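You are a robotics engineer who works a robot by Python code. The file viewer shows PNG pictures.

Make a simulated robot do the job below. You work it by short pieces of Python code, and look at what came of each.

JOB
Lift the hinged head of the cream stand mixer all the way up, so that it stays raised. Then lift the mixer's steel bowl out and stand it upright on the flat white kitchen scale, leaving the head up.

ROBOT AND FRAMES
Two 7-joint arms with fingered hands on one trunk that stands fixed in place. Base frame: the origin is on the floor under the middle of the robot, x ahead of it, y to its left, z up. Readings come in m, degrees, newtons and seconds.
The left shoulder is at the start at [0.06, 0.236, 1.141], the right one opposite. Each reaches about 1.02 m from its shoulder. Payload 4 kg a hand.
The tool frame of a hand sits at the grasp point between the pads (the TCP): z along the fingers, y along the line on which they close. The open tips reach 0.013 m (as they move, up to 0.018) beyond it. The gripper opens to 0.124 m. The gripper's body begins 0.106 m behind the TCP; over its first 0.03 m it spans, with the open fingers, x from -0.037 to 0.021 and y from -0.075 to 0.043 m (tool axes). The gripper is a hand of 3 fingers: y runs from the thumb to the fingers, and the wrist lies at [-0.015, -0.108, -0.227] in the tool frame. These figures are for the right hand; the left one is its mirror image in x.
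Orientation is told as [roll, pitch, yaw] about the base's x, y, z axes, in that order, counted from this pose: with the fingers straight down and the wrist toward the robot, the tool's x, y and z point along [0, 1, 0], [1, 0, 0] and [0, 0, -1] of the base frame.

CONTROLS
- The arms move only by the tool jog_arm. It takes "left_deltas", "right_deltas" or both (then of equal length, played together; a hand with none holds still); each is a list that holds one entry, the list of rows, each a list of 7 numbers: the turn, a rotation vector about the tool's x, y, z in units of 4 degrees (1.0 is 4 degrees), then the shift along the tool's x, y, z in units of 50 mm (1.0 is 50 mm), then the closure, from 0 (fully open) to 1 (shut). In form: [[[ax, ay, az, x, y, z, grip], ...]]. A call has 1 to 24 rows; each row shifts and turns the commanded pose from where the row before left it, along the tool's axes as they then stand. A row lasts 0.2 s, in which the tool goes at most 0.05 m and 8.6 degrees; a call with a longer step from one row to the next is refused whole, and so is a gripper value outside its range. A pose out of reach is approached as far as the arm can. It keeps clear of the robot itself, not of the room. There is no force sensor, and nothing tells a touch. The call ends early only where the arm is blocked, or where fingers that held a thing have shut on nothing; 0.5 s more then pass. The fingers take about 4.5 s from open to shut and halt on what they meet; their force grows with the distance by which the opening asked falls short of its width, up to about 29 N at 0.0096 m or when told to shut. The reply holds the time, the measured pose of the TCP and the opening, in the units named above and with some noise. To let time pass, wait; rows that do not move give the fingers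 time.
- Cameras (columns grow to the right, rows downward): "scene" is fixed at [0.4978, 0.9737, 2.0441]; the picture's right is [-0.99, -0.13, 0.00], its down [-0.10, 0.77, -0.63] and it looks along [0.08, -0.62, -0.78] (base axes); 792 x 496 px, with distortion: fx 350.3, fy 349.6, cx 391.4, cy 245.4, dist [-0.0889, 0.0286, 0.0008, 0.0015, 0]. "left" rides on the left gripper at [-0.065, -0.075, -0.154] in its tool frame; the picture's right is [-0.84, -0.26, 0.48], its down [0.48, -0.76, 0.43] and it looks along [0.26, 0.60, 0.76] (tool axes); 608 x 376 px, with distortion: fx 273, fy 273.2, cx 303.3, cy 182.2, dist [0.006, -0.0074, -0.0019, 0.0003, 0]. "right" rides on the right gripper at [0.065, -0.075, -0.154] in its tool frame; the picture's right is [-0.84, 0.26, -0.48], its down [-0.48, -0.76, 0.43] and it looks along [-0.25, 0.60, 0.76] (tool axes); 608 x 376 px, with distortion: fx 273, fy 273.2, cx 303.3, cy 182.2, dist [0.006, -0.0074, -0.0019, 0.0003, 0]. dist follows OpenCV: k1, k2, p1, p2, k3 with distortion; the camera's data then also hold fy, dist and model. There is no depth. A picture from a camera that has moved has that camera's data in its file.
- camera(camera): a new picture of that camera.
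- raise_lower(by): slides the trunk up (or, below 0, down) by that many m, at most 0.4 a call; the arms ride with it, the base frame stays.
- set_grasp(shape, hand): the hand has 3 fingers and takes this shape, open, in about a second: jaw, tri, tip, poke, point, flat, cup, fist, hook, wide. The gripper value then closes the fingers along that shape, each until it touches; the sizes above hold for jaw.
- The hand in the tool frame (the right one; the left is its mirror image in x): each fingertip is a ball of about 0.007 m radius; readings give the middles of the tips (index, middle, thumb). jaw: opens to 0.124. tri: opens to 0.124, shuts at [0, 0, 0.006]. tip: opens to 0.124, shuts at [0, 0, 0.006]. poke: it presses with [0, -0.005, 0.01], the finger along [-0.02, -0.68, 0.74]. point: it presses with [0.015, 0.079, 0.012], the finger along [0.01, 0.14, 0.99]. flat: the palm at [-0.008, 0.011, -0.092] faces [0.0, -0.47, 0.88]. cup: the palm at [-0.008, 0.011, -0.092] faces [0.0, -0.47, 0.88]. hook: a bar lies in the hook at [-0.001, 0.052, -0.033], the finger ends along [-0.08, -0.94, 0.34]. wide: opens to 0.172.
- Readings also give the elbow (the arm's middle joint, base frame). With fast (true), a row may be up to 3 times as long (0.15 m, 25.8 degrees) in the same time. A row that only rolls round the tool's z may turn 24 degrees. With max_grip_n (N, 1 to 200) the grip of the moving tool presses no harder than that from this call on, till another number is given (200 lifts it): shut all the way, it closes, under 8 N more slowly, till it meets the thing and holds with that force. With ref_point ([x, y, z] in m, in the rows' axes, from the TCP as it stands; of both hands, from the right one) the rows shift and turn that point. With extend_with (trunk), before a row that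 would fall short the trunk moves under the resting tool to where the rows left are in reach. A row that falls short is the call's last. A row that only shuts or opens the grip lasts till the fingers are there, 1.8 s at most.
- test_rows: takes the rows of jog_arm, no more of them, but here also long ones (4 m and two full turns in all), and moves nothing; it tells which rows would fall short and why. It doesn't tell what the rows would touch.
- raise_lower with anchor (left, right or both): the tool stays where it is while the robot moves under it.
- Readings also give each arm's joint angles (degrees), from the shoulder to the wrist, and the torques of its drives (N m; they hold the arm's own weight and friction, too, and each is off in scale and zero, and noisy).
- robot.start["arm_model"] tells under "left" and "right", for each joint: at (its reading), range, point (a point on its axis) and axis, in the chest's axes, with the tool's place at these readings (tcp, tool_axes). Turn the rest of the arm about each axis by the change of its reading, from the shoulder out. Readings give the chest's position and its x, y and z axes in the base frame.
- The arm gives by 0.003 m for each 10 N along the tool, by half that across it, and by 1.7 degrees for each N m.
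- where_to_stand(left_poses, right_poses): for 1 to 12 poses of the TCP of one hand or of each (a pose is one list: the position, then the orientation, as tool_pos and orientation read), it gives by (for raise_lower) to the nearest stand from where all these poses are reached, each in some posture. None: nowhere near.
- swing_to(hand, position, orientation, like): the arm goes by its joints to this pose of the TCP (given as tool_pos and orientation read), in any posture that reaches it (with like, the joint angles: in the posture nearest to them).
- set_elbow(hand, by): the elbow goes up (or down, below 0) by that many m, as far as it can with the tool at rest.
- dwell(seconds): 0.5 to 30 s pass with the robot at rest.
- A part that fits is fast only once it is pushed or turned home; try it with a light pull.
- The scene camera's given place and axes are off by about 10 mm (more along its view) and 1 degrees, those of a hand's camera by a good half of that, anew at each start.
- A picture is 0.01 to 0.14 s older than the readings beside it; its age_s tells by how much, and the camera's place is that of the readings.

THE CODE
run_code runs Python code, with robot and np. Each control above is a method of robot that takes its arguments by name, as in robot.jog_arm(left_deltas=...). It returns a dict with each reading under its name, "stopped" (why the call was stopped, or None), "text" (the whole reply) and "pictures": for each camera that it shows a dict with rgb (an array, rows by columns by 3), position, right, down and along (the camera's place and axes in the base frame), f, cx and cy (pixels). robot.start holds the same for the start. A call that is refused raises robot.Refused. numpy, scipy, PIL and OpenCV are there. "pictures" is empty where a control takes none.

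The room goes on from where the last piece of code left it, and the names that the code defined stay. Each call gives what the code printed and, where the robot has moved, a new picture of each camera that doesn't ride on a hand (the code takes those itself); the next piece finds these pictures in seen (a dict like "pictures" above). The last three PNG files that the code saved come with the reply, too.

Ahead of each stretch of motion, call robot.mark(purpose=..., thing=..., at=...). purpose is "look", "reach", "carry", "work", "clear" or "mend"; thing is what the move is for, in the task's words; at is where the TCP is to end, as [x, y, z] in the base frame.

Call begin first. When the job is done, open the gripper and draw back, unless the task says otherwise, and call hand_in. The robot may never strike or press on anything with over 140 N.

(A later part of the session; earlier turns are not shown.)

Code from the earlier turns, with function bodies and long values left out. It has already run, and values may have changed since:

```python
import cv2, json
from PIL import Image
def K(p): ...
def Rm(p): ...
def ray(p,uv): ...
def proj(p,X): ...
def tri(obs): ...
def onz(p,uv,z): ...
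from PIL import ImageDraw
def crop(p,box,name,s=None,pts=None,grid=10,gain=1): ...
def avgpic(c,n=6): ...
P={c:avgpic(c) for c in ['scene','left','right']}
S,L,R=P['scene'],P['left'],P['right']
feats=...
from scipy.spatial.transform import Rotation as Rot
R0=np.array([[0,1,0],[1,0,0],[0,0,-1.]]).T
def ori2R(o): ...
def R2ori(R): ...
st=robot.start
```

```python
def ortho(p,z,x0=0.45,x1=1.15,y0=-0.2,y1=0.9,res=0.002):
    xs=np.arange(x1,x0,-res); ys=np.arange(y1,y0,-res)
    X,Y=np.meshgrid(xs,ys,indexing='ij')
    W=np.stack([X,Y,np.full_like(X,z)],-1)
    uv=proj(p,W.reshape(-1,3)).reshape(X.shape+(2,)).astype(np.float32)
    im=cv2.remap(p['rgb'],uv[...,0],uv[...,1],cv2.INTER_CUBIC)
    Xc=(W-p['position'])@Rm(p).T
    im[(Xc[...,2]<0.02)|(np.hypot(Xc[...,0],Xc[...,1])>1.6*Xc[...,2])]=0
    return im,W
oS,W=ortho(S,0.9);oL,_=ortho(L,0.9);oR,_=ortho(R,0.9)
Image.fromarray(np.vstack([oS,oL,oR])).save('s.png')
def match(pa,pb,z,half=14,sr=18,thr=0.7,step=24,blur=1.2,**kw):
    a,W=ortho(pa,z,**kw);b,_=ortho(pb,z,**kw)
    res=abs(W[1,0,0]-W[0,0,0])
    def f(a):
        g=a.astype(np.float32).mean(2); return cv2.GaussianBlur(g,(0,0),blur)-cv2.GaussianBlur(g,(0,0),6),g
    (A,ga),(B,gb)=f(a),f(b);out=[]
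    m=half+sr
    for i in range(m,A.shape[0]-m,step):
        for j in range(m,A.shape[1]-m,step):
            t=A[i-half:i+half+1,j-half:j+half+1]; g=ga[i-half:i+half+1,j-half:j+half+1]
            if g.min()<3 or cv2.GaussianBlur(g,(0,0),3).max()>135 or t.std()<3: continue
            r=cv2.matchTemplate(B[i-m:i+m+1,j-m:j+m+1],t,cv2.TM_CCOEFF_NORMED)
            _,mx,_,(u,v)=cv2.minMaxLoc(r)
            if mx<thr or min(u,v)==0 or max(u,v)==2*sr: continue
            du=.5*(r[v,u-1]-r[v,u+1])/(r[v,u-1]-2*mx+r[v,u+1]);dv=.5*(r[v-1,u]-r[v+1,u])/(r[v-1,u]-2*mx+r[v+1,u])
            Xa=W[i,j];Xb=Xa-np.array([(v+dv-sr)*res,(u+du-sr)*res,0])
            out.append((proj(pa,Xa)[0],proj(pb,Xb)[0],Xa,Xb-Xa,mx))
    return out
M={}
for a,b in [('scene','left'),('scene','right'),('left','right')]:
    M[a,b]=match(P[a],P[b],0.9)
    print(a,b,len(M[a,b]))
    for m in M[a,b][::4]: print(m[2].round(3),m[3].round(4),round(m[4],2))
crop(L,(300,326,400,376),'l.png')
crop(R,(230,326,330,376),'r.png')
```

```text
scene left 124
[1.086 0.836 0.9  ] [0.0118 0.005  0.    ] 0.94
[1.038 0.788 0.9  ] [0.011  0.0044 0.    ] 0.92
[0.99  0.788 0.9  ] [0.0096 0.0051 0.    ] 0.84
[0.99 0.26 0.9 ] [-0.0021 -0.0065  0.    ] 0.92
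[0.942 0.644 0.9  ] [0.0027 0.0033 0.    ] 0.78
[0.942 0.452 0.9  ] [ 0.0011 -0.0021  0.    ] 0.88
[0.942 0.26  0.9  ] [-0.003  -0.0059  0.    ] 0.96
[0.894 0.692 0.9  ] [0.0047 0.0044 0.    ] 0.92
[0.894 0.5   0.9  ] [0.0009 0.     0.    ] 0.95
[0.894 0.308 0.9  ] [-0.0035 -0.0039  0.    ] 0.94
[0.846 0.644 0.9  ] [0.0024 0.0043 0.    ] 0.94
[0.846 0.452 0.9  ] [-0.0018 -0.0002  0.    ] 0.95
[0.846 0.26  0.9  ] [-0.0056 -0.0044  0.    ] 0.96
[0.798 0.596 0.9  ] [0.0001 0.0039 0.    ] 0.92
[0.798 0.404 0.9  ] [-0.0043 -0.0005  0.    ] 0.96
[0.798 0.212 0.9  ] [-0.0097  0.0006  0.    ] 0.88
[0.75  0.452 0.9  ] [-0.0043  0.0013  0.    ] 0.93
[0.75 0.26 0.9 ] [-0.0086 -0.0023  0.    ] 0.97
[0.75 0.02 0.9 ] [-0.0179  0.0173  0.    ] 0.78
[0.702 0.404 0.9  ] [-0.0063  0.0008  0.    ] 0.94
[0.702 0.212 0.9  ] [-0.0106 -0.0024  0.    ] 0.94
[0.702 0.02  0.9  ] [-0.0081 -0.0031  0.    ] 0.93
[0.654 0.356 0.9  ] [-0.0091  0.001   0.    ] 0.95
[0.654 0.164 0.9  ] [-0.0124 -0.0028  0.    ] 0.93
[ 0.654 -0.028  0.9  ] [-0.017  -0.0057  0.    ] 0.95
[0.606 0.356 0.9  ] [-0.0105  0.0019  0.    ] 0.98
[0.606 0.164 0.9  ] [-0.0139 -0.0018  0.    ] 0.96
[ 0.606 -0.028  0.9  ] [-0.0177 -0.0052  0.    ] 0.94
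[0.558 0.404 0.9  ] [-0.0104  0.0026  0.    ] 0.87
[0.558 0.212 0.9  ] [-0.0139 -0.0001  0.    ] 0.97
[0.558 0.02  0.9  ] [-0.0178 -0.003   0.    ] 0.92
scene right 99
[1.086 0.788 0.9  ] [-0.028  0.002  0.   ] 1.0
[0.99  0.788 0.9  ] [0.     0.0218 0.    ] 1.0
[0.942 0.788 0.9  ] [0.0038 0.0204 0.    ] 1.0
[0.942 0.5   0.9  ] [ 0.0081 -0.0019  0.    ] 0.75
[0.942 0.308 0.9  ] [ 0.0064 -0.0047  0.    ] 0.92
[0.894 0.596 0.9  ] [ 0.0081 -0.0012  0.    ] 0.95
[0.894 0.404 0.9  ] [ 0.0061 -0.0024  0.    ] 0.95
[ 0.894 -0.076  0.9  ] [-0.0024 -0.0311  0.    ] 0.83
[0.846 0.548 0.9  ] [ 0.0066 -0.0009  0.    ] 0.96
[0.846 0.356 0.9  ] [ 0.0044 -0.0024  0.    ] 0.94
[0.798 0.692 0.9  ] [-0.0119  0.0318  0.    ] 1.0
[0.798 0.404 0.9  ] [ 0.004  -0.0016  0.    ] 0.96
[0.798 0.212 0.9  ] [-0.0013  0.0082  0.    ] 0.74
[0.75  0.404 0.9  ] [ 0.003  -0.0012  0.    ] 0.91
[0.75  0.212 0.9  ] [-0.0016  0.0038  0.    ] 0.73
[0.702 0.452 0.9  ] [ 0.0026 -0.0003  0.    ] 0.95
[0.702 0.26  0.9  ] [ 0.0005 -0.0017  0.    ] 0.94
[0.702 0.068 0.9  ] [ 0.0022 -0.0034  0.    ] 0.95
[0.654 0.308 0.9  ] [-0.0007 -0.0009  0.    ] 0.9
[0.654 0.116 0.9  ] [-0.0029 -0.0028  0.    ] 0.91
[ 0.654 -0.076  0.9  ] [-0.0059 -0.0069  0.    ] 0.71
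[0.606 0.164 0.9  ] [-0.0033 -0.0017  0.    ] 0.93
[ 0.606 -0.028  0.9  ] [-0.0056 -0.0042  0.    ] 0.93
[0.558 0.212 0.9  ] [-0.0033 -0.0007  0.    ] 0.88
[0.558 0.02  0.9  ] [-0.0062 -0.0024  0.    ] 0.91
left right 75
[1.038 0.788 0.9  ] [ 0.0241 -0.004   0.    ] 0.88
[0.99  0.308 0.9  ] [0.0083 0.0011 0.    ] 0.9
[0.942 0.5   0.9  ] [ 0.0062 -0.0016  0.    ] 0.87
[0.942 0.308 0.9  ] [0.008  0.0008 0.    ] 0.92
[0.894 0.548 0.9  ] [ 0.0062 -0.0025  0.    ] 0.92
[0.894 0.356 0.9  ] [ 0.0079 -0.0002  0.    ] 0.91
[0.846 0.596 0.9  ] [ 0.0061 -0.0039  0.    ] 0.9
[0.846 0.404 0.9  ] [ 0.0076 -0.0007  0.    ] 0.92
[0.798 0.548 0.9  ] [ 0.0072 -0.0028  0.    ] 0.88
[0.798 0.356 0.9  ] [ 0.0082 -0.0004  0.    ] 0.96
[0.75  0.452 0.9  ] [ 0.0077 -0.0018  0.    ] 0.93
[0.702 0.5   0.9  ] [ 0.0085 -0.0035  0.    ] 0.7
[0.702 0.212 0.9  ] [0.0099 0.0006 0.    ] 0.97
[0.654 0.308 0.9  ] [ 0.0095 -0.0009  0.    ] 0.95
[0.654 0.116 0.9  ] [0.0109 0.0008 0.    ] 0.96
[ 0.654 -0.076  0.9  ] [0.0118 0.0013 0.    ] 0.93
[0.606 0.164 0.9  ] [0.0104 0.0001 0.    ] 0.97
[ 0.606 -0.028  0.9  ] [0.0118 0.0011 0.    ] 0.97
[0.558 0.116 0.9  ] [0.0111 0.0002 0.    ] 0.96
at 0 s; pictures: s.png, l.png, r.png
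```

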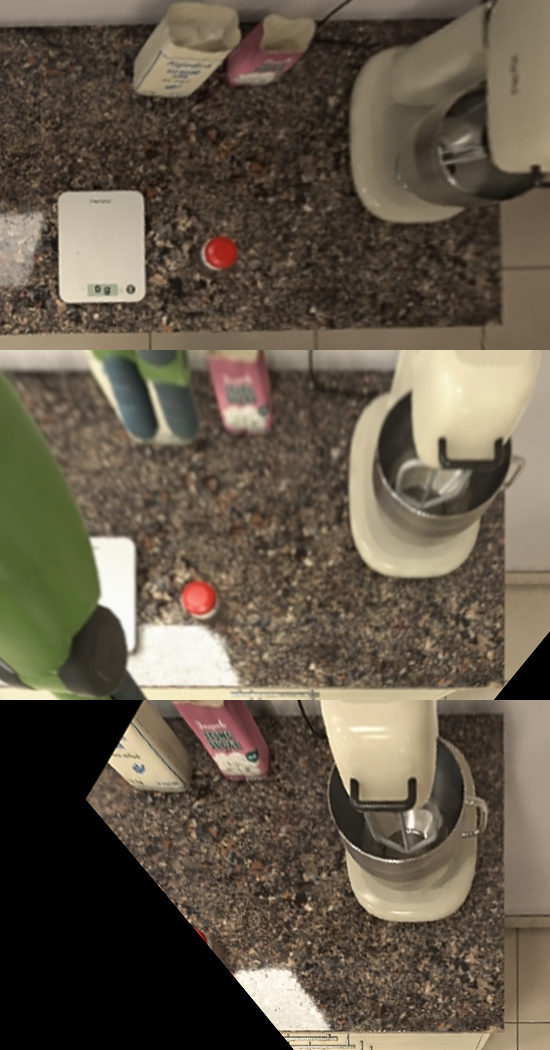

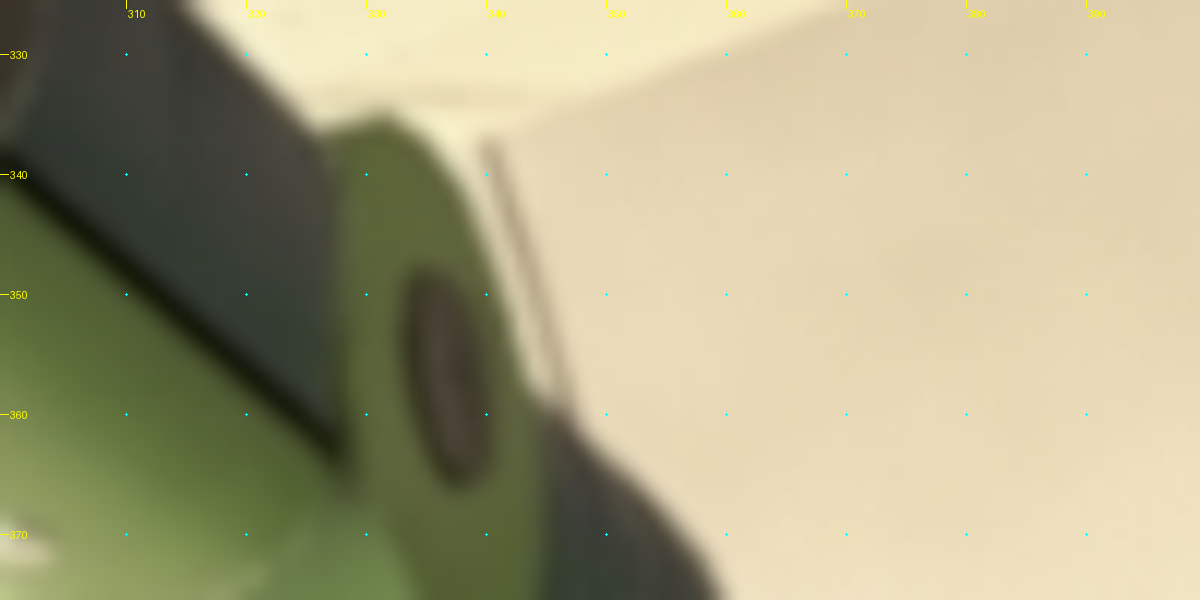

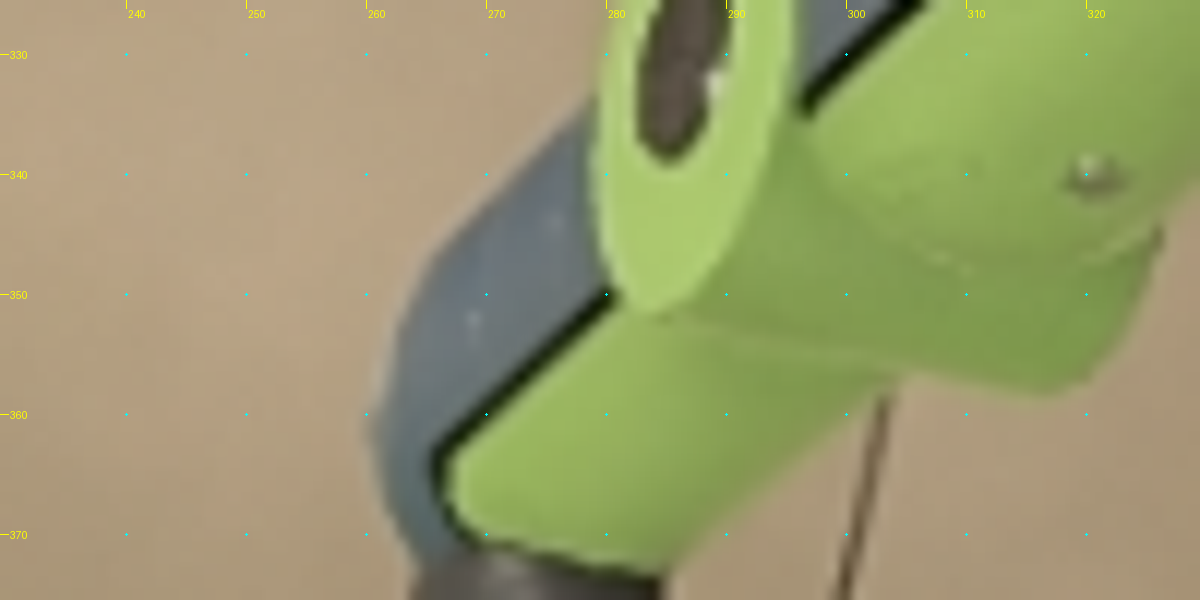

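```python
from scipy.optimize import least_squares
for c in P: P[c]['cam']=c
def corr(p,e):
    q=dict(p);Rr=Rm(p)
    R2=Rot.from_rotvec(e[:3]).as_matrix()@Rr
    q['right'],q['down'],q['along']=R2; q['position']=p['position']+Rr.T@e[3:6]; return q
def rays(p,uv):
    n=cv2.undistortPoints(np.array(uv,float).reshape(-1,1,2),K(p),np.array(p['dist'],float))[:,0]
    return np.c_[n,np.ones(len(n))]@Rm(p)
def onzs(p,uv,z):
    d=rays(p,uv);o=p['position'];return o+d*((z-o[2])/d[:,2])[:,None]
def filt(ms):
    ms=[m for m in ms if .85<m[4]<.995]
    a=np.array([m[2][:2] for m in ms]);b=a+np.array([m[3][:2] for m in ms])
    H,k=cv2.findHomography(a,b,cv2.RANSAC,0.0012)
    ms=[m for m,kk in zip(ms,k.ravel()) if kk]
    return np.array([m[0] for m in ms]),np.array([m[1] for m in ms])
planeobs=[(P[a],P[b])+filt(M[a,b]) for a,b in M]
print([len(o[2]) for o in planeobs])
def tips(r,h): return np.array(r[h+'_tool_pos'])+(ori2R(r[h+'_orientation'])@np.array(r[h+'_fingertips']).T).T
TL,TR=tips(st,'left'),tips(st,'right')
known=[(S,TL[1],(429.5,182),.7),(S,TL[2],(488.3,183.2),.7),(S,TR[0],(424.8,107.7),.7),(S,TR[2],(468.6,108.6),.7),
(L,TL[0],(294.5,168.8),1.5),(L,TL[1],(277.2,179.3),1.5),(R,TR[0],(319.8,161.2),1.5),(R,TR[1],(337,171.2),1.5),(R,TR[2],(273,360),4)]
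freeobs=list(feats.values())
CI={'scene':0,'left':1,'right':2}
def C(p,x=None):
    x=E if x is None else x
    i=CI[p['cam']]; return corr(p,x[6*i:6*i+6])
def tri0(obs):
    A=np.zeros((3,3));b=np.zeros(3)
    for p,uv in obs:
        o,d=ray(p,uv);M=np.eye(3)-np.outer(d,d);A+=M;b+=M@o
    return np.linalg.solve(A,b)
def resid(x):
    r=[x[0:3]/np.radians(1),x[3:6]/np.array([.01,.01,.02]),x[6:9]/np.radians(.6),x[9:12]/.006,x[12:15]/np.radians(.6),x[15:18]/.006]
    for pa,pb,ua,ub in planeobs:
        r.append(((proj(C(pb,x),onzs(C(pa,x),ua,x[18]))-ub)/ (0.5*np.sqrt(max(1,len(ua)/20)))).ravel())
    for p,X,uv,s in known: r.append((proj(C(p,x),X)[0]-uv)/s)
    for ob in freeobs:
        ob=[(C(p,x),uv) for p,uv in ob];X=tri0(ob)
        for p,uv in ob: r.append((proj(p,X)[0]-uv)/1.0)
    return np.concatenate(r)
def solve():
    global E
    s=least_squares(resid,E,x_scale=0.01,loss='soft_l1'); E=s.x
    sd=np.sqrt(np.diag(np.linalg.inv(s.jac.T@s.jac)))
    for c,i in CI.items(): print(c,np.degrees(E[6*i:6*i+3]).round(2),(E[6*i+3:6*i+6]*1000).round(1),np.degrees(sd[6*i:6*i+3]).round(2),(sd[6*i+3:6*i+6]*1000).round(1))
    print('z',E[18],sd[18],'cost',s.cost,len(s.fun))
E=np.r_[np.zeros(18),.9];solve()
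def T3(obs): return tri([(C(p),uv) for p,uv in obs])
for k,v in feats.items(): print(k,T3(v))
```

```text
[92, 63, 62]
scene [ 0.32 -0.73 -0.71] [ -0.4 -10.7 -11.6] [0.17 0.19 0.21] [3.4 2.6 6.5]
left [ 0.4  -0.08 -0.08] [-0.5 -3.6  7.7] [0.23 0.17 0.17] [1.1 1.3 1.7]
right [ 0.18  0.68 -0.32] [-2.   5.3  0.2] [0.17 0.23 0.19] [1.3 1.1 2. ]
z 0.9102509541629744 0.004697939966596935 cost 7.864910530655605 510
hL_root (array([0.7211, 0.1162, 1.198 ]), [[-0.2, -0.1], [0.2, 0.2], [-0.3, 0.0]])
hR_root (array([0.7212, 0.0473, 1.1979]), [[-0.0, -0.0], [-0.0, 0.0]])
hL_corner (array([0.6935, 0.1153, 1.1985]), [[-0.2, -0.1], [0.1, 0.1], [-0.2, 0.1]])
hR_corner (array([0.6932, 0.0474, 1.1986]), [[0.0, -0.2], [-0.5, 0.5], [0.2, 0.2]])
stain (array([0.8165, 0.1232, 1.2565]), [[-0.2, -0.2], [0.1, 0.0], [-0.4, 0.1]])
ctr_corner (array([ 0.4801, -0.0997,  0.9049]), [[-0.4, -0.3], [0.1, 1.3], [0.2, -0.2]])
plug (array([1.072 , 0.2712, 1.1   ]), [[0.2, 0.1], [-0.7, -0.3], [0.3, 0.7]])
at 0 s; pictures: none, as the robot has not moved
```

```python
Sc,Lc,Rc=C(S),C(L),C(R)
def ony(p,uv,y):
    o,d=ray(p,uv);return (o+d*(y-o[1])/d[1]).round(4)
def onx(p,uv,x):
    o,d=ray(p,uv);return (o+d*(x-o[0])/d[0]).round(4)
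for y in [.11,.12,.13,.14]: print('hinge',ony(Sc,(282,211),y))
rim=[(Sc,[(316.5,220),(320,227),(326,230.5),(340,233),(353,230.8),(362,224),(366.3,213),(363,204)]),
(Lc,[(391,110),(395,126),(407,135),(425,138),(445,135.5),(465,125),(478,110),(482,95),(475,80)]),
(Rc,[(186,90.5),(173,99.5),(167,115),(171,131),(190,149),(210,157),(230,157.5),(248,149),(254.5,134),(251,117)])]
def f(x): return np.concatenate([np.linalg.norm(onzs(p,uv,x[2])[:,:2]-x[:2],axis=1)-x[3] for p,uv in rim])
s=least_squares(f,[.8,.08,1.08,.1]);print('rim',s.x,np.abs(s.fun).max())
print('bowl handle top outer',T3([(L,(487,79)),(R,(258.5,153))]),'bottom outer',T3([(L,(487,94)),(R,(251,164.5))]))
print('knob',T3([(L,(427,10.5)),(R,(286,73))]))
print('scale',[onz(Sc,uv,.93) for uv in [(323,370.5),(390.5,377.5),(384.5,435.5),(311.5,425.5)]])
print('scale corner',T3([(S,(324.3,372.2)),(L,(287,235))]))
print('red',T3([(S,(368.3,330.5)),(L,(330,248.3))]))
print('wall',onz(Rc,(284.5,126),.908))
# shelf front lower/upper edge
for z in [1.5,1.55,1.6,1.65]:
    print(z,onz(Sc,(306,84),z),onz(Sc,(137,406),z),onz(Sc,(273,83),z),onz(Sc,(190,133),z), onz(Lc,(170,0),z),onz(Lc,(186,0),z))
```

```text
hinge [1.0054 0.11   1.1198]
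hinge [0.9995 0.12   1.1307]
hinge [0.9936 0.13   1.1416]
hinge [0.9878 0.14   1.1525]
rim [0.78717885 0.08179517 1.10063804 0.09786117] 0.0038622853470274
bowl handle top outer (array([ 0.7873, -0.0439,  1.0799]), [[-0.3, -0.6], [-0.3, 0.5]]) bottom outer (array([ 0.7834, -0.0438,  1.0295]), [[0.1, 0.2], [0.1, -0.2]])
knob (array([ 0.9482, -0.0064,  1.2086]), [[0.0, 0.1], [0.0, -0.1]])
scale [array([0.7582, 0.6198, 0.93  ]), array([0.5382, 0.6167, 0.93  ]), array([0.5368, 0.7888, 0.93  ]), array([0.7561, 0.7877, 0.93  ])]
scale corner (array([0.7537, 0.6237, 0.927 ]), [[-0.1, -0.0], [0.0, 0.1]])
red (array([0.6276, 0.483 , 0.9739]), [[-0.1, -0.0], [0.0, 0.1]])
wall [ 1.0965 -0.0957  0.908 ]
1.5 [ 0.9073 -0.1281  1.5   ] [0.9052 0.8918 1.5   ] [ 1.0234 -0.1276  1.5   ] [1.1698 0.1812 1.5   ] [1.1617 0.4945 1.5   ] [1.0672 0.4409 1.5   ]
1.55 [ 0.8708 -0.0298  1.55  ] [0.8689 0.8991 1.55  ] [ 0.9765 -0.0293  1.55  ] [1.1098 0.2519 1.55  ] [0.9106 0.4235 1.55  ] [0.845  0.3862 1.55  ]
1.6 [0.8343 0.0685 1.6   ] [0.8326 0.9063 1.6   ] [0.9296 0.069  1.6   ] [1.0498 0.3226 1.6   ] [0.6594 0.3524 1.6   ] [0.6227 0.3316 1.6   ]
1.65 [0.7977 0.1668 1.65  ] [0.7962 0.9135 1.65  ] [0.8827 0.1672 1.65  ] [0.9899 0.3933 1.65  ] [0.4083 0.2813 1.65  ] [0.4004 0.2769 1.65  ]
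at 0 s; pictures: none, as the robot has not moved
```

```python
from scipy.spatial.transform import Slerp
from scipy.interpolate import CubicSpline, PchipInterpolator
CMD={h:[np.array(st[h+'_tool_pos']),ori2R(st[h+'_orientation']),0.0] for h in ['left','right']}
def rows_from(start,poses):
    p,Rr=start[0],start[1];rows=[]
    for q,Rq,g in poses:
        rv=np.degrees(Rot.from_matrix(Rr.T@Rq).as_rotvec())/4; d=Rr.T@(np.array(q)-p)/.05
        rows.append([float(v) for v in np.r_[rv,d,np.clip(g,0,1)]]); p,Rr=np.array(q),Rq
    return rows
def ease(t,a=.25):
    v=1/(1-a)
    return np.where(t<a,v*t*t/(2*a),np.where(t>1-a,1-v*(1-t)**2/(2*a),v*(t-a/2)))
def path(start,wps,n=None,vmax=.04,wmax=7.5,a=.2):
    Ps=np.array([start[0]]+[w[0] for w in wps],float);Rs=Rot.from_matrix([start[1]]+[w[1] for w in wps]);G=[start[2]]+[w[2] for w in wps]
    c=[max(np.linalg.norm(Ps[i+1]-Ps[i])/vmax,np.degrees((Rs[i].inv()*Rs[i+1]).magnitude())/wmax,1e-3) for i in range(len(wps))]
    s=np.r_[0,np.cumsum(c)]
    if n is None: n=int(np.ceil(s[-1]/(1-a)))
    ts=np.clip(ease(np.arange(1,n+1)/n,a)*s[-1],0,s[-1])
    pp=PchipInterpolator(s,Ps)(ts);rr=Slerp(s,Rs)(ts).as_matrix();gg=np.interp(ts,s,G)
    return [[pp[i],rr[i],float(gg[i])] for i in range(n)]
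LOG=[]
def show(r,h):
    print('t',r['t'],'stopped',r['stopped'])
    for k in ['tool_pos','orientation','grip_width','joint angles','joint torques','elbow']: print(' ',k,r[h+'_'+k])
    print('  err mm',((np.array(r[h+'_tool_pos'])-CMD[h][0])*1000).round(1),'deg',np.degrees(Rot.from_matrix(ori2R(r[h+'_orientation'])@CMD[h][1].T).as_rotvec()).round(1),'chest',r['chest position'])
def go(h,poses,**kw):
    global last
    for i in range(0,len(poses),24):
        ps=poses[i:i+24]
        r=robot.jog_arm(**{h+'_deltas':[rows_from(CMD[h],ps)]},**kw); CMD[h]=list(ps[-1]); last=r; LOG.append((h,list(CMD[h]),{k:v for k,v in r.items() if k!='pictures'}))
        if r['stopped']: print(r['text']); break
    show(r,h); return r
def test(h,poses,start=None):
    if len(poses)>24: poses=[poses[i] for i in np.linspace(0,len(poses)-1,24).round().astype(int)]
    r=robot.test_rows(**{h+'_deltas':[rows_from(CMD[h],poses)]}); print(r['text']); return r
bar=np.array([.691,.0815,1.198]);hinge=np.array([.991,.0815,1.146])
def Ry(a): return Rot.from_euler('y',a,degrees=True).as_matrix()
Rg=ori2R([0,-78,0])
pre=[bar-0.06*Rg[:,2],Rg,0.5]
app=path(CMD['right'],[pre]);print(len(app))
arc=[[hinge+Ry(a)@(bar-hinge),Ry(min(a,35))@Rg,1] for a in range(0,66,10)]
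r=test('right',app+arc);print({k:v for k,v in r.items() if k!='text'})
```

```text
14
every row is in reach
right fingertips at the last pose, as now bent (base frame): [[0.94, 0.088, 1.476], [0.94, 0.071, 1.476], [0.837, 0.08, 1.385]]
{'stopped': None, 'every row is in reach': '', 'right fingertips at the last pose, as now bent (base frame)': [[0.94, 0.088, 1.476], [0.94, 0.071, 1.476], [0.837, 0.08, 1.385]], 'pictures': {}}
at 0 s; pictures: scene
```

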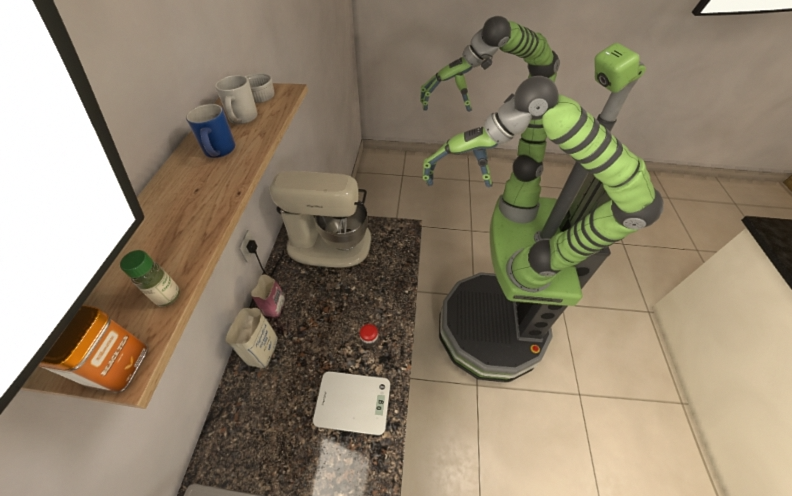

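```python
pre=[bar-0.05*Rg[:,2],Rg,0.62]
robot.mark(purpose='reach',thing="handle of the mixer's hinged head",at=bar.tolist())
r=go('right',path(CMD['right'],[pre]))
def pics(n=4):
    Q={c:avgpic(c,n) for c in ['scene','left','right']}
    for c in Q: Q[c]['cam']=c
    return Q
P1=pics();r1=r;print(r['right_fingertips'])
barpts=[T3(feats[k])[0] for k in ['hL_root','hR_root','hL_corner','hR_corner']]
X=np.vstack([barpts,tips(r,'right')])
crop(P1['scene'],(320,150,470,270),'s.png',gain=1.3,pts=proj(C(P1['scene']),X))
crop(P1['left'],(400,50,608,250),'l.png',pts=proj(C(P1['left']),X))
crop(P1['right'],(0,0,608,376),'r.png',s=2,grid=50,pts=proj(C(P1['right']),X))
```

```text
t 4.1 stopped None
  tool_pos [0.6425, 0.0802, 1.209]
  orientation [0.7, -77.9, -0.9]
  grip_width 0.0474
  joint angles [-42.1, 44.5, -1.9, 120.2, -150.0, 99.7, 151.3]
  joint torques [-6.21, -18.83, 2.78, -6.17, -0.55, 0.89, 0.14]
  elbow [0.2886, -0.135, 1.4487]
  err mm [ 0.4 -1.3  0.6] deg [ 0.1  0.1 -0.2] chest [0.0014, 0.001, 1.1395]
[[0.0079, 0.0312, 0.0052], [-0.0091, 0.0314, 0.0058], [0.0, -0.0321, 0.0073]]
at 4 s; pictures: scene, s.png, l.png, r.png
```

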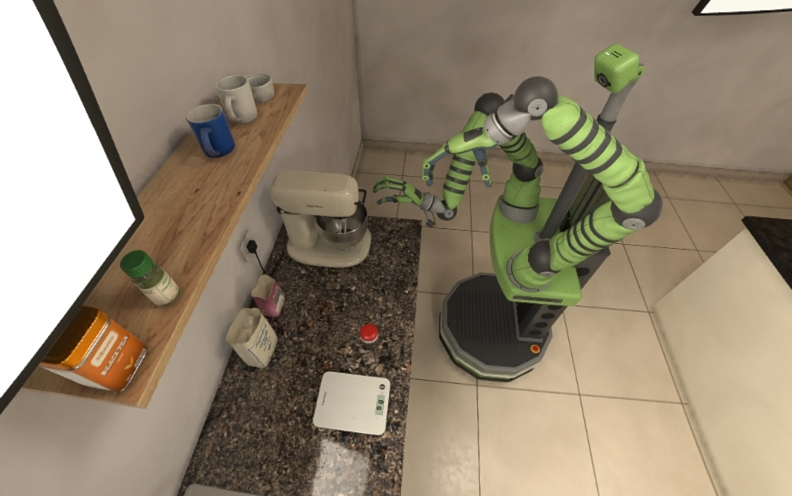

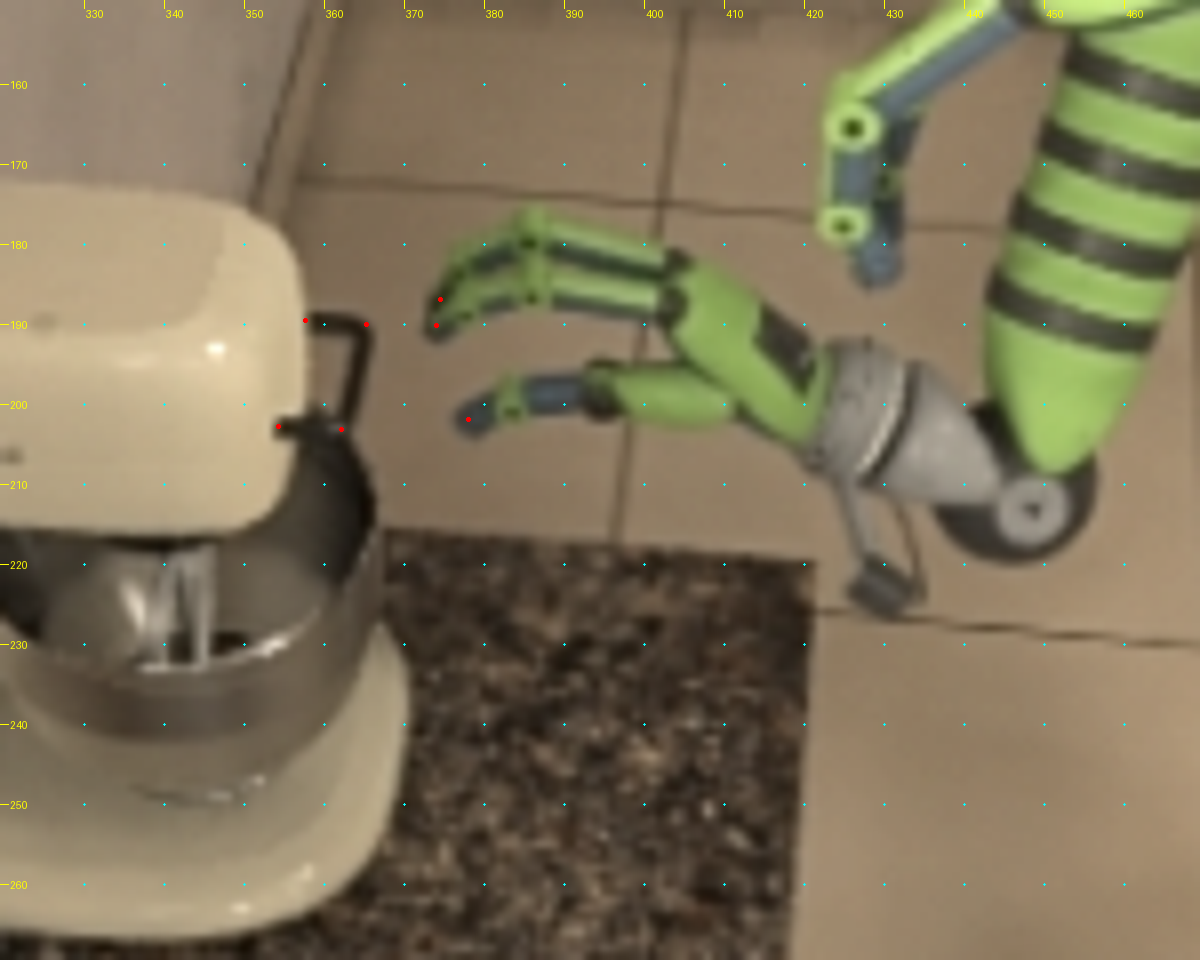

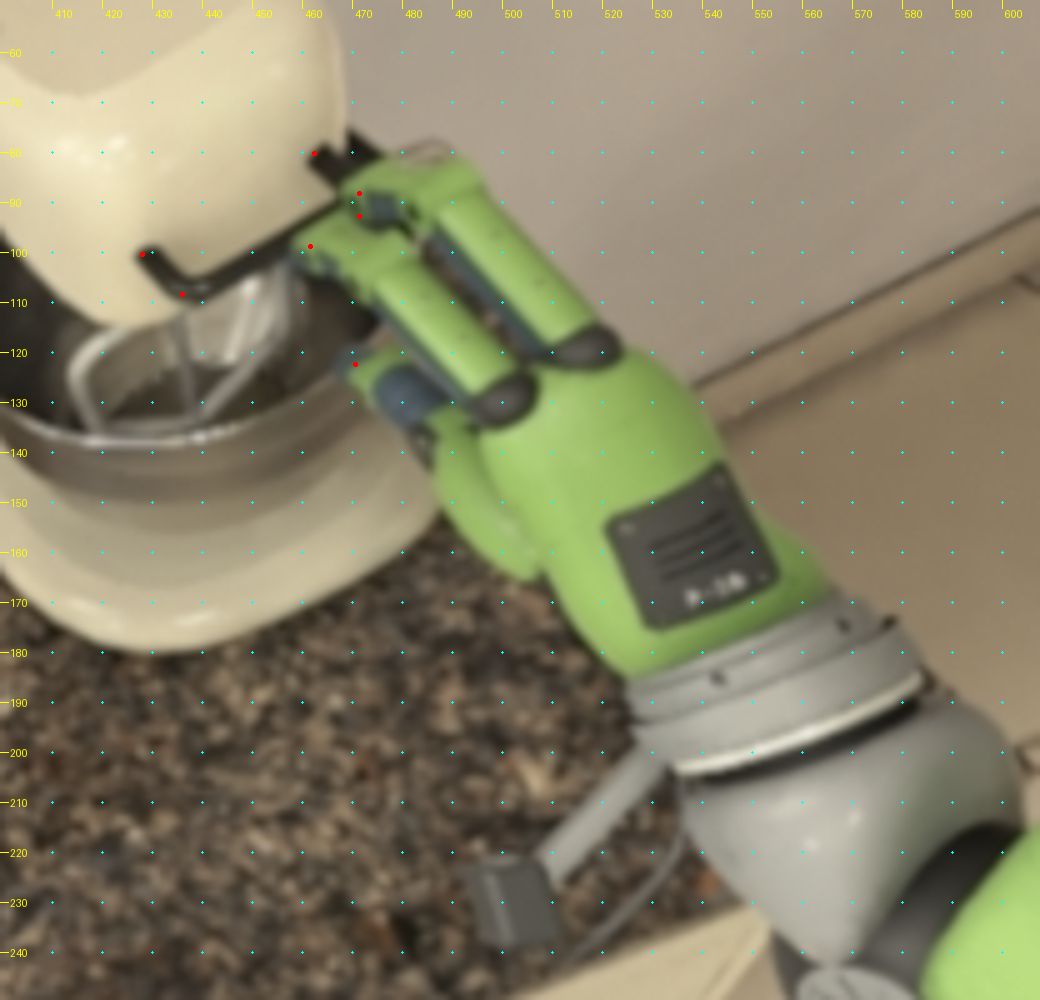

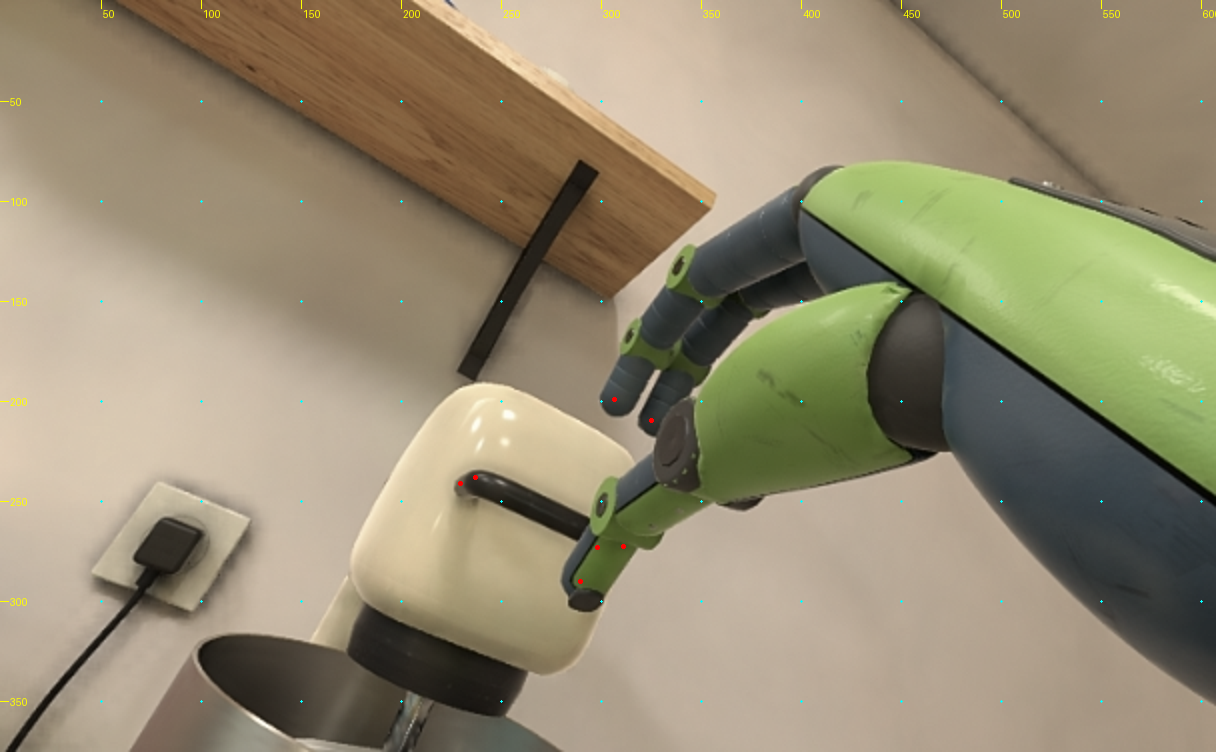

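```python
S1,L1,R1=P1['scene'],P1['left'],P1['right']
T1=tips(r1,'right')
known+=[(S1,T1[0],(374.2,190.2),.7),(S1,T1[2],(378.3,202.2),.7),(R1,T1[0],(307.5,199),1.5),(L1,T1[2],(470.3,122),1.0)]
feats['hL_root'].append((R1,(231,242.5)));feats['hL_corner'].append((R1,(238.5,241)))
feats['shelfcorner']=[(S,(306.3,84.5)),(R1,(358,96))]
feats['sock_tl']=[(L,(309,78)),(R1,(79,239.5))]
feats['sock_br']=[(R,(209.7,39.2)),(R1,(95.5,305.5))]
feats['sock_tr']=[(R,(216.3,14.5)),(R1,(124.5,258.5)),(L,(332,63.5))]
for k,v in feats.items(): print(k,T3(v))
crop(R1,(160,110,400,320),'r.png')
def totool(r,h,X): return (ori2R(r[h+'_orientation']).T@(np.array(X)-r[h+'_tool_pos'])).round(4)
def onplane_tool(p,r,h,uv,x):
    o,d=ray(C(p),uv);Rt=ori2R(r[h+'_orientation']);o=Rt.T@(o-r[h+'_tool_pos']);d=Rt.T@d
    return (o+d*(x-o[0])/d[0]).round(4)
for n,a,b in [('idx PIP',(386,187),(339.5,132)),('idx DIP',(378,189),(314.5,167.5)),('th IP',(383.6,200.8),(300.3,251.5)),('th MCP',(394.5,199.8),(336,219.5))]:
    X,e=T3([(S1,a),(R1,b)]);print(n,totool(r1,'right',X),e)
for n,uv in [('th IP',(383.6,199.5)),('th MCP',(394.5,198.2)),('th base',(410,199))]: print(n,onplane_tool(S1,r1,'right',uv,0))
print('MCP',onplane_tool(S1,r1,'right',(403.5,187.5),.012))
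print('shelf bottom corner',onx(C(R1),(356,104.5),.862),onx(C(R1),(305,148.5),1.097))
print('bracket',onz(C(R1),(293.5,82),1.54),onx(C(R1),(232.5,187),1.095))
```

```text
hL_root (array([0.7212, 0.1157, 1.1977]), [[-0.2, -0.2], [0.4, 0.1], [-0.0, 0.3], [-1.0, -0.6]])
hR_root (array([0.7212, 0.0473, 1.1979]), [[-0.0, -0.0], [-0.0, 0.0]])
hL_corner (array([0.6939, 0.1146, 1.1976]), [[-0.2, -0.1], [0.4, 0.1], [0.1, 0.4], [-1.0, -1.1]])
hR_corner (array([0.6932, 0.0474, 1.1986]), [[0.0, -0.2], [-0.5, 0.5], [0.2, 0.2]])
stain (array([0.8165, 0.1232, 1.2565]), [[-0.2, -0.2], [0.1, 0.0], [-0.4, 0.1]])
ctr_corner (array([ 0.4801, -0.0997,  0.9049]), [[-0.4, -0.3], [0.1, 1.3], [0.2, -0.2]])
plug (array([1.072 , 0.2712, 1.1   ]), [[0.2, 0.1], [-0.7, -0.3], [0.3, 0.7]])
shelfcorner (array([0.8573, 0.0021, 1.5655]), [[0.3, -0.3], [-0.5, 0.3]])
sock_tl (array([1.0886, 0.3112, 1.1427]), [[0.0, -0.0], [-0.0, -0.0]])
sock_br (array([1.0861, 0.2301, 1.0589]), [[0.5, 0.5], [-0.9, -0.7]])
sock_tr (array([1.0842, 0.2301, 1.142 ]), [[-0.1, 0.0], [-0.1, 0.0], [0.0, -0.1]])
idx PIP [ 0.0193  0.052  -0.0444] [[0.3, -0.3], [-2.0, 0.8]]
idx DIP [ 0.0169  0.0437 -0.0138] [[0.1, -0.2], [-1.2, 0.4]]
th IP [ 0.0109 -0.0183 -0.0181] [[0.0, -0.1], [-0.6, 0.2]]
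th MCP [ 0.0145 -0.0148 -0.0583] [[-0.0, 0.1], [0.5, -0.2]]
th IP [ 0.     -0.0225 -0.0155]
th MCP [ 0.     -0.0203 -0.0557]
th base [ 0.     -0.0296 -0.1095]
MCP [ 0.012   0.036  -0.0995]
shelf bottom corner [ 0.862  -0.0028  1.5504] [1.0970e+00 1.0000e-04 1.5512e+00]
bracket [0.895  0.1211 1.54  ] [1.095  0.1205 1.3608]
at 4 s; pictures: r.png
```

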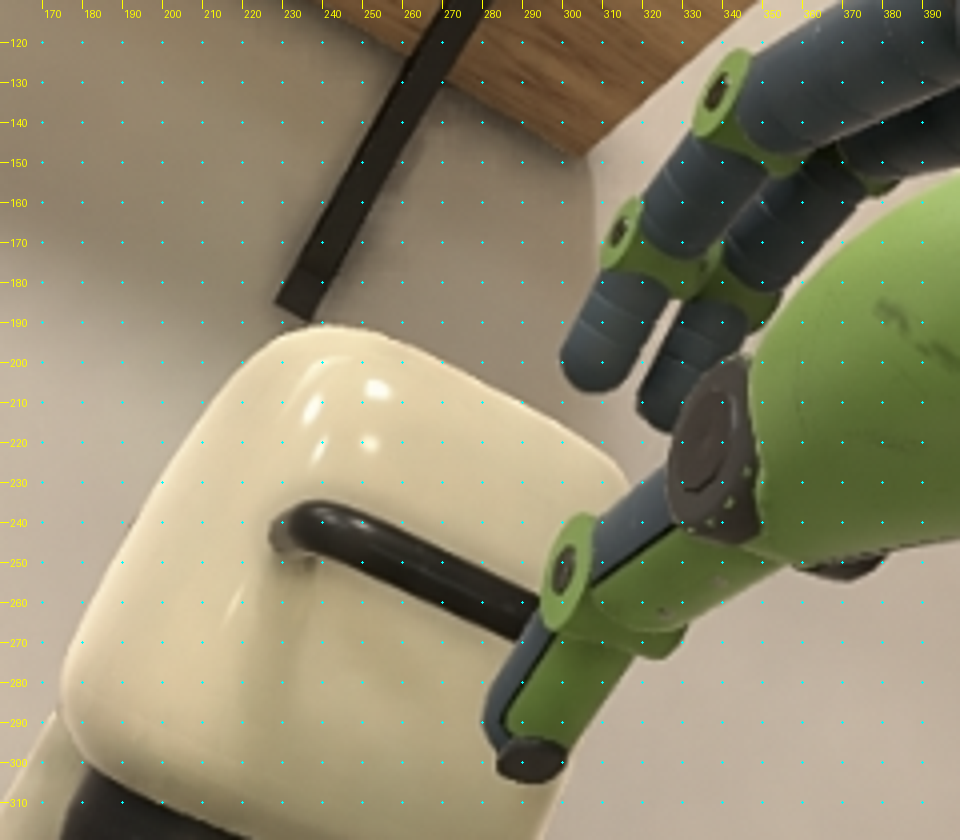

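```python
freeobs=[v for k,v in feats.items() if k!='ctr_corner'];solve()
for k in ['hL_root','hR_root','hL_corner','hR_corner']: print(k,T3(feats[k]))
def liney(obs):
    A=[];b=[]
    for p,uv in obs:
        o,d=ray(C(p),uv);n=np.array([d[2],-d[0]]);n/=np.linalg.norm(n);A.append(n);b.append(n@o[[0,2]])
    x=np.linalg.lstsq(np.array(A),np.array(b),rcond=None)[0];return x,np.array(A)@x-b
print(liney([(R1,(262,252)),(R,(201,122)),(L,(455,99.7)),(S,(364,196))]))
crop(S,(265,180,315,230),'s.png',gain=1.5,grid=5)
Sc=C(S)
for y in [.12,.125,.13,.135,.14]: print('hinge',ony(Sc,(282,211),y))
print('head bottom',onx(C(R1),(230,322),.735),onx(C(R1),(176,280),.74),onx(C(R1),(200,225),.74),onx(C(R1),(280,203),.74))
```

```text
scene [ 0.36 -0.74 -0.84] [ -1.1 -11.8 -11.6] [0.12 0.15 0.12] [2.9 2.4 3.9]
left [ 0.28 -0.14 -0.15] [-0.6 -3.1  8.8] [0.14 0.13 0.11] [1.1 1.1 1.4]
right [ 0.25  0.56 -0.4 ] [-2.8  5.   0.3] [0.12 0.16 0.12] [0.9 0.8 1.6]
z 0.9091747457824334 0.0024032432926490714 cost 8.658376795516443 534
hL_root (array([0.7215, 0.1154, 1.1976]), [[-0.2, -0.1], [0.3, 0.1], [-0.2, 0.1], [-0.3, -0.2]])
hR_root (array([0.7215, 0.0467, 1.1974]), [[-0.0, -0.1], [-0.0, 0.1]])
hL_corner (array([0.6942, 0.1143, 1.1976]), [[-0.2, -0.1], [0.3, 0.1], [-0.1, 0.3], [-0.3, -0.7]])
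hR_corner (array([0.6934, 0.0468, 1.1983]), [[0.0, -0.2], [-0.5, 0.4], [0.2, 0.2]])
(array([0.69284037, 1.1966281 ]), array([ 0.00029724,  0.00031061, -0.00104203,  0.0006471 ]))
hinge [0.9994 0.12   1.1321]
hinge [0.9965 0.125  1.1375]
hinge [0.9935 0.13   1.143 ]
hinge [0.9906 0.135  1.1484]
hinge [0.9877 0.14   1.1539]
head bottom [0.735  0.0847 1.1405] [0.74   0.1398 1.1546] [0.74   0.1444 1.2026] [0.74   0.0852 1.2561]
at 4 s; pictures: s.png
```

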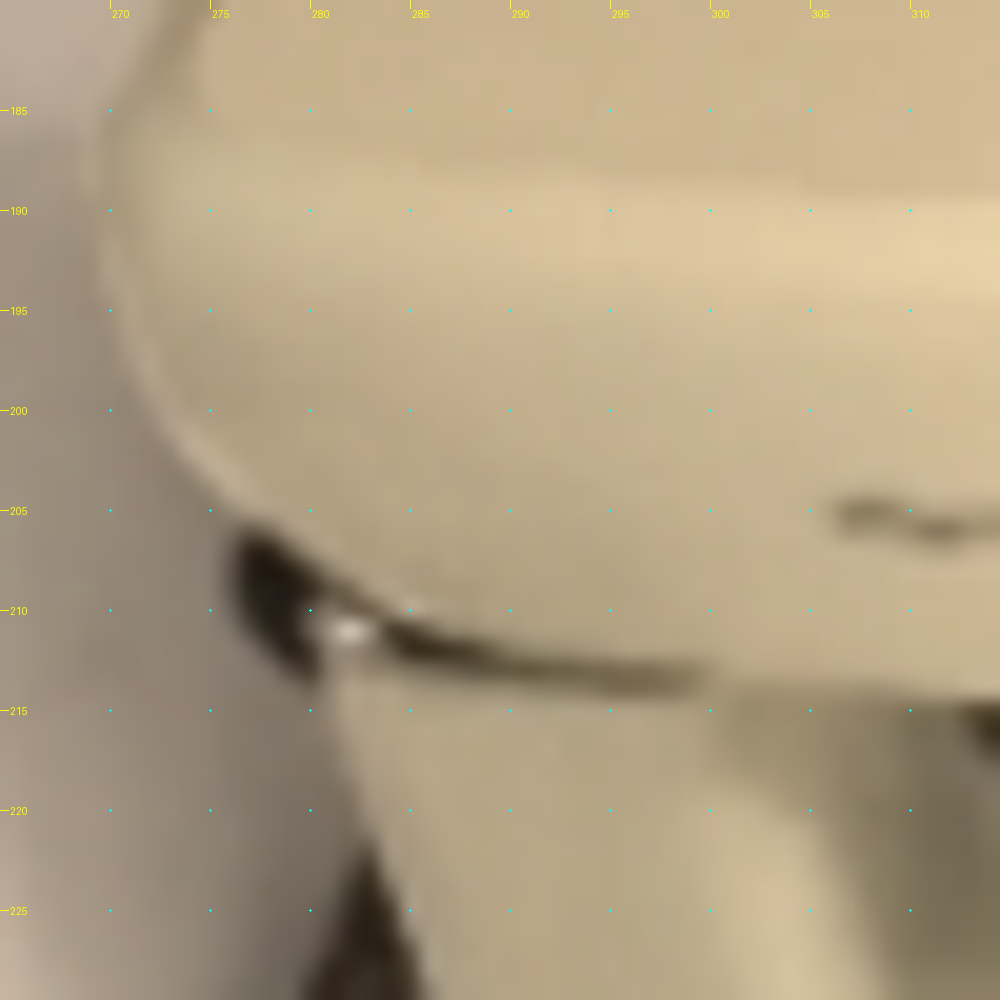

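```python
bar=np.array([.6928,.081,1.1972]);hinge=np.array([.998,.081,1.138])
tcp0=bar-Rg@np.array([0,.004,-.003])
robot.mark(purpose='reach',thing="handle of the mixer's hinged head",at=tcp0.tolist())
ps=path(CMD['right'],[[tcp0,Rg,0.70]],n=5)+[[tcp0,Rg,1.0]]
r=go('right',ps);r2=r;print(r['right_fingertips'])
P2=pics(3)
crop(P2['scene'],(320,150,450,250),'s.png',gain=1.3)
crop(P2['left'],(400,40,530,170),'l.png')
crop(P2['right'],(140,120,440,376),'r.png',grid=50)
```

```text
t 7.4 stopped None
  tool_pos [0.6979, 0.0792, 1.1921]
  orientation [0.2, -77.7, -0.4]
  grip_width 0.0049
  joint angles [-38.7, 48.8, -3.8, 112.7, -153.7, 95.5, 152.2]
  joint torques [-9.19, -23.66, 3.88, -8.47, -1.25, 2.53, 0.19]
  elbow [0.3146, -0.1283, 1.4255]
  err mm [ 3.  -1.8 -0.6] deg [ 0.   0.3 -0.2] chest [0.0017, 0.0012, 1.1411]
[[0.0093, 0.0094, 0.0057], [-0.0094, 0.0099, 0.0052], [-0.0004, -0.006, 0.0089]]
at 7 s; pictures: scene, s.png, l.png, r.png
```

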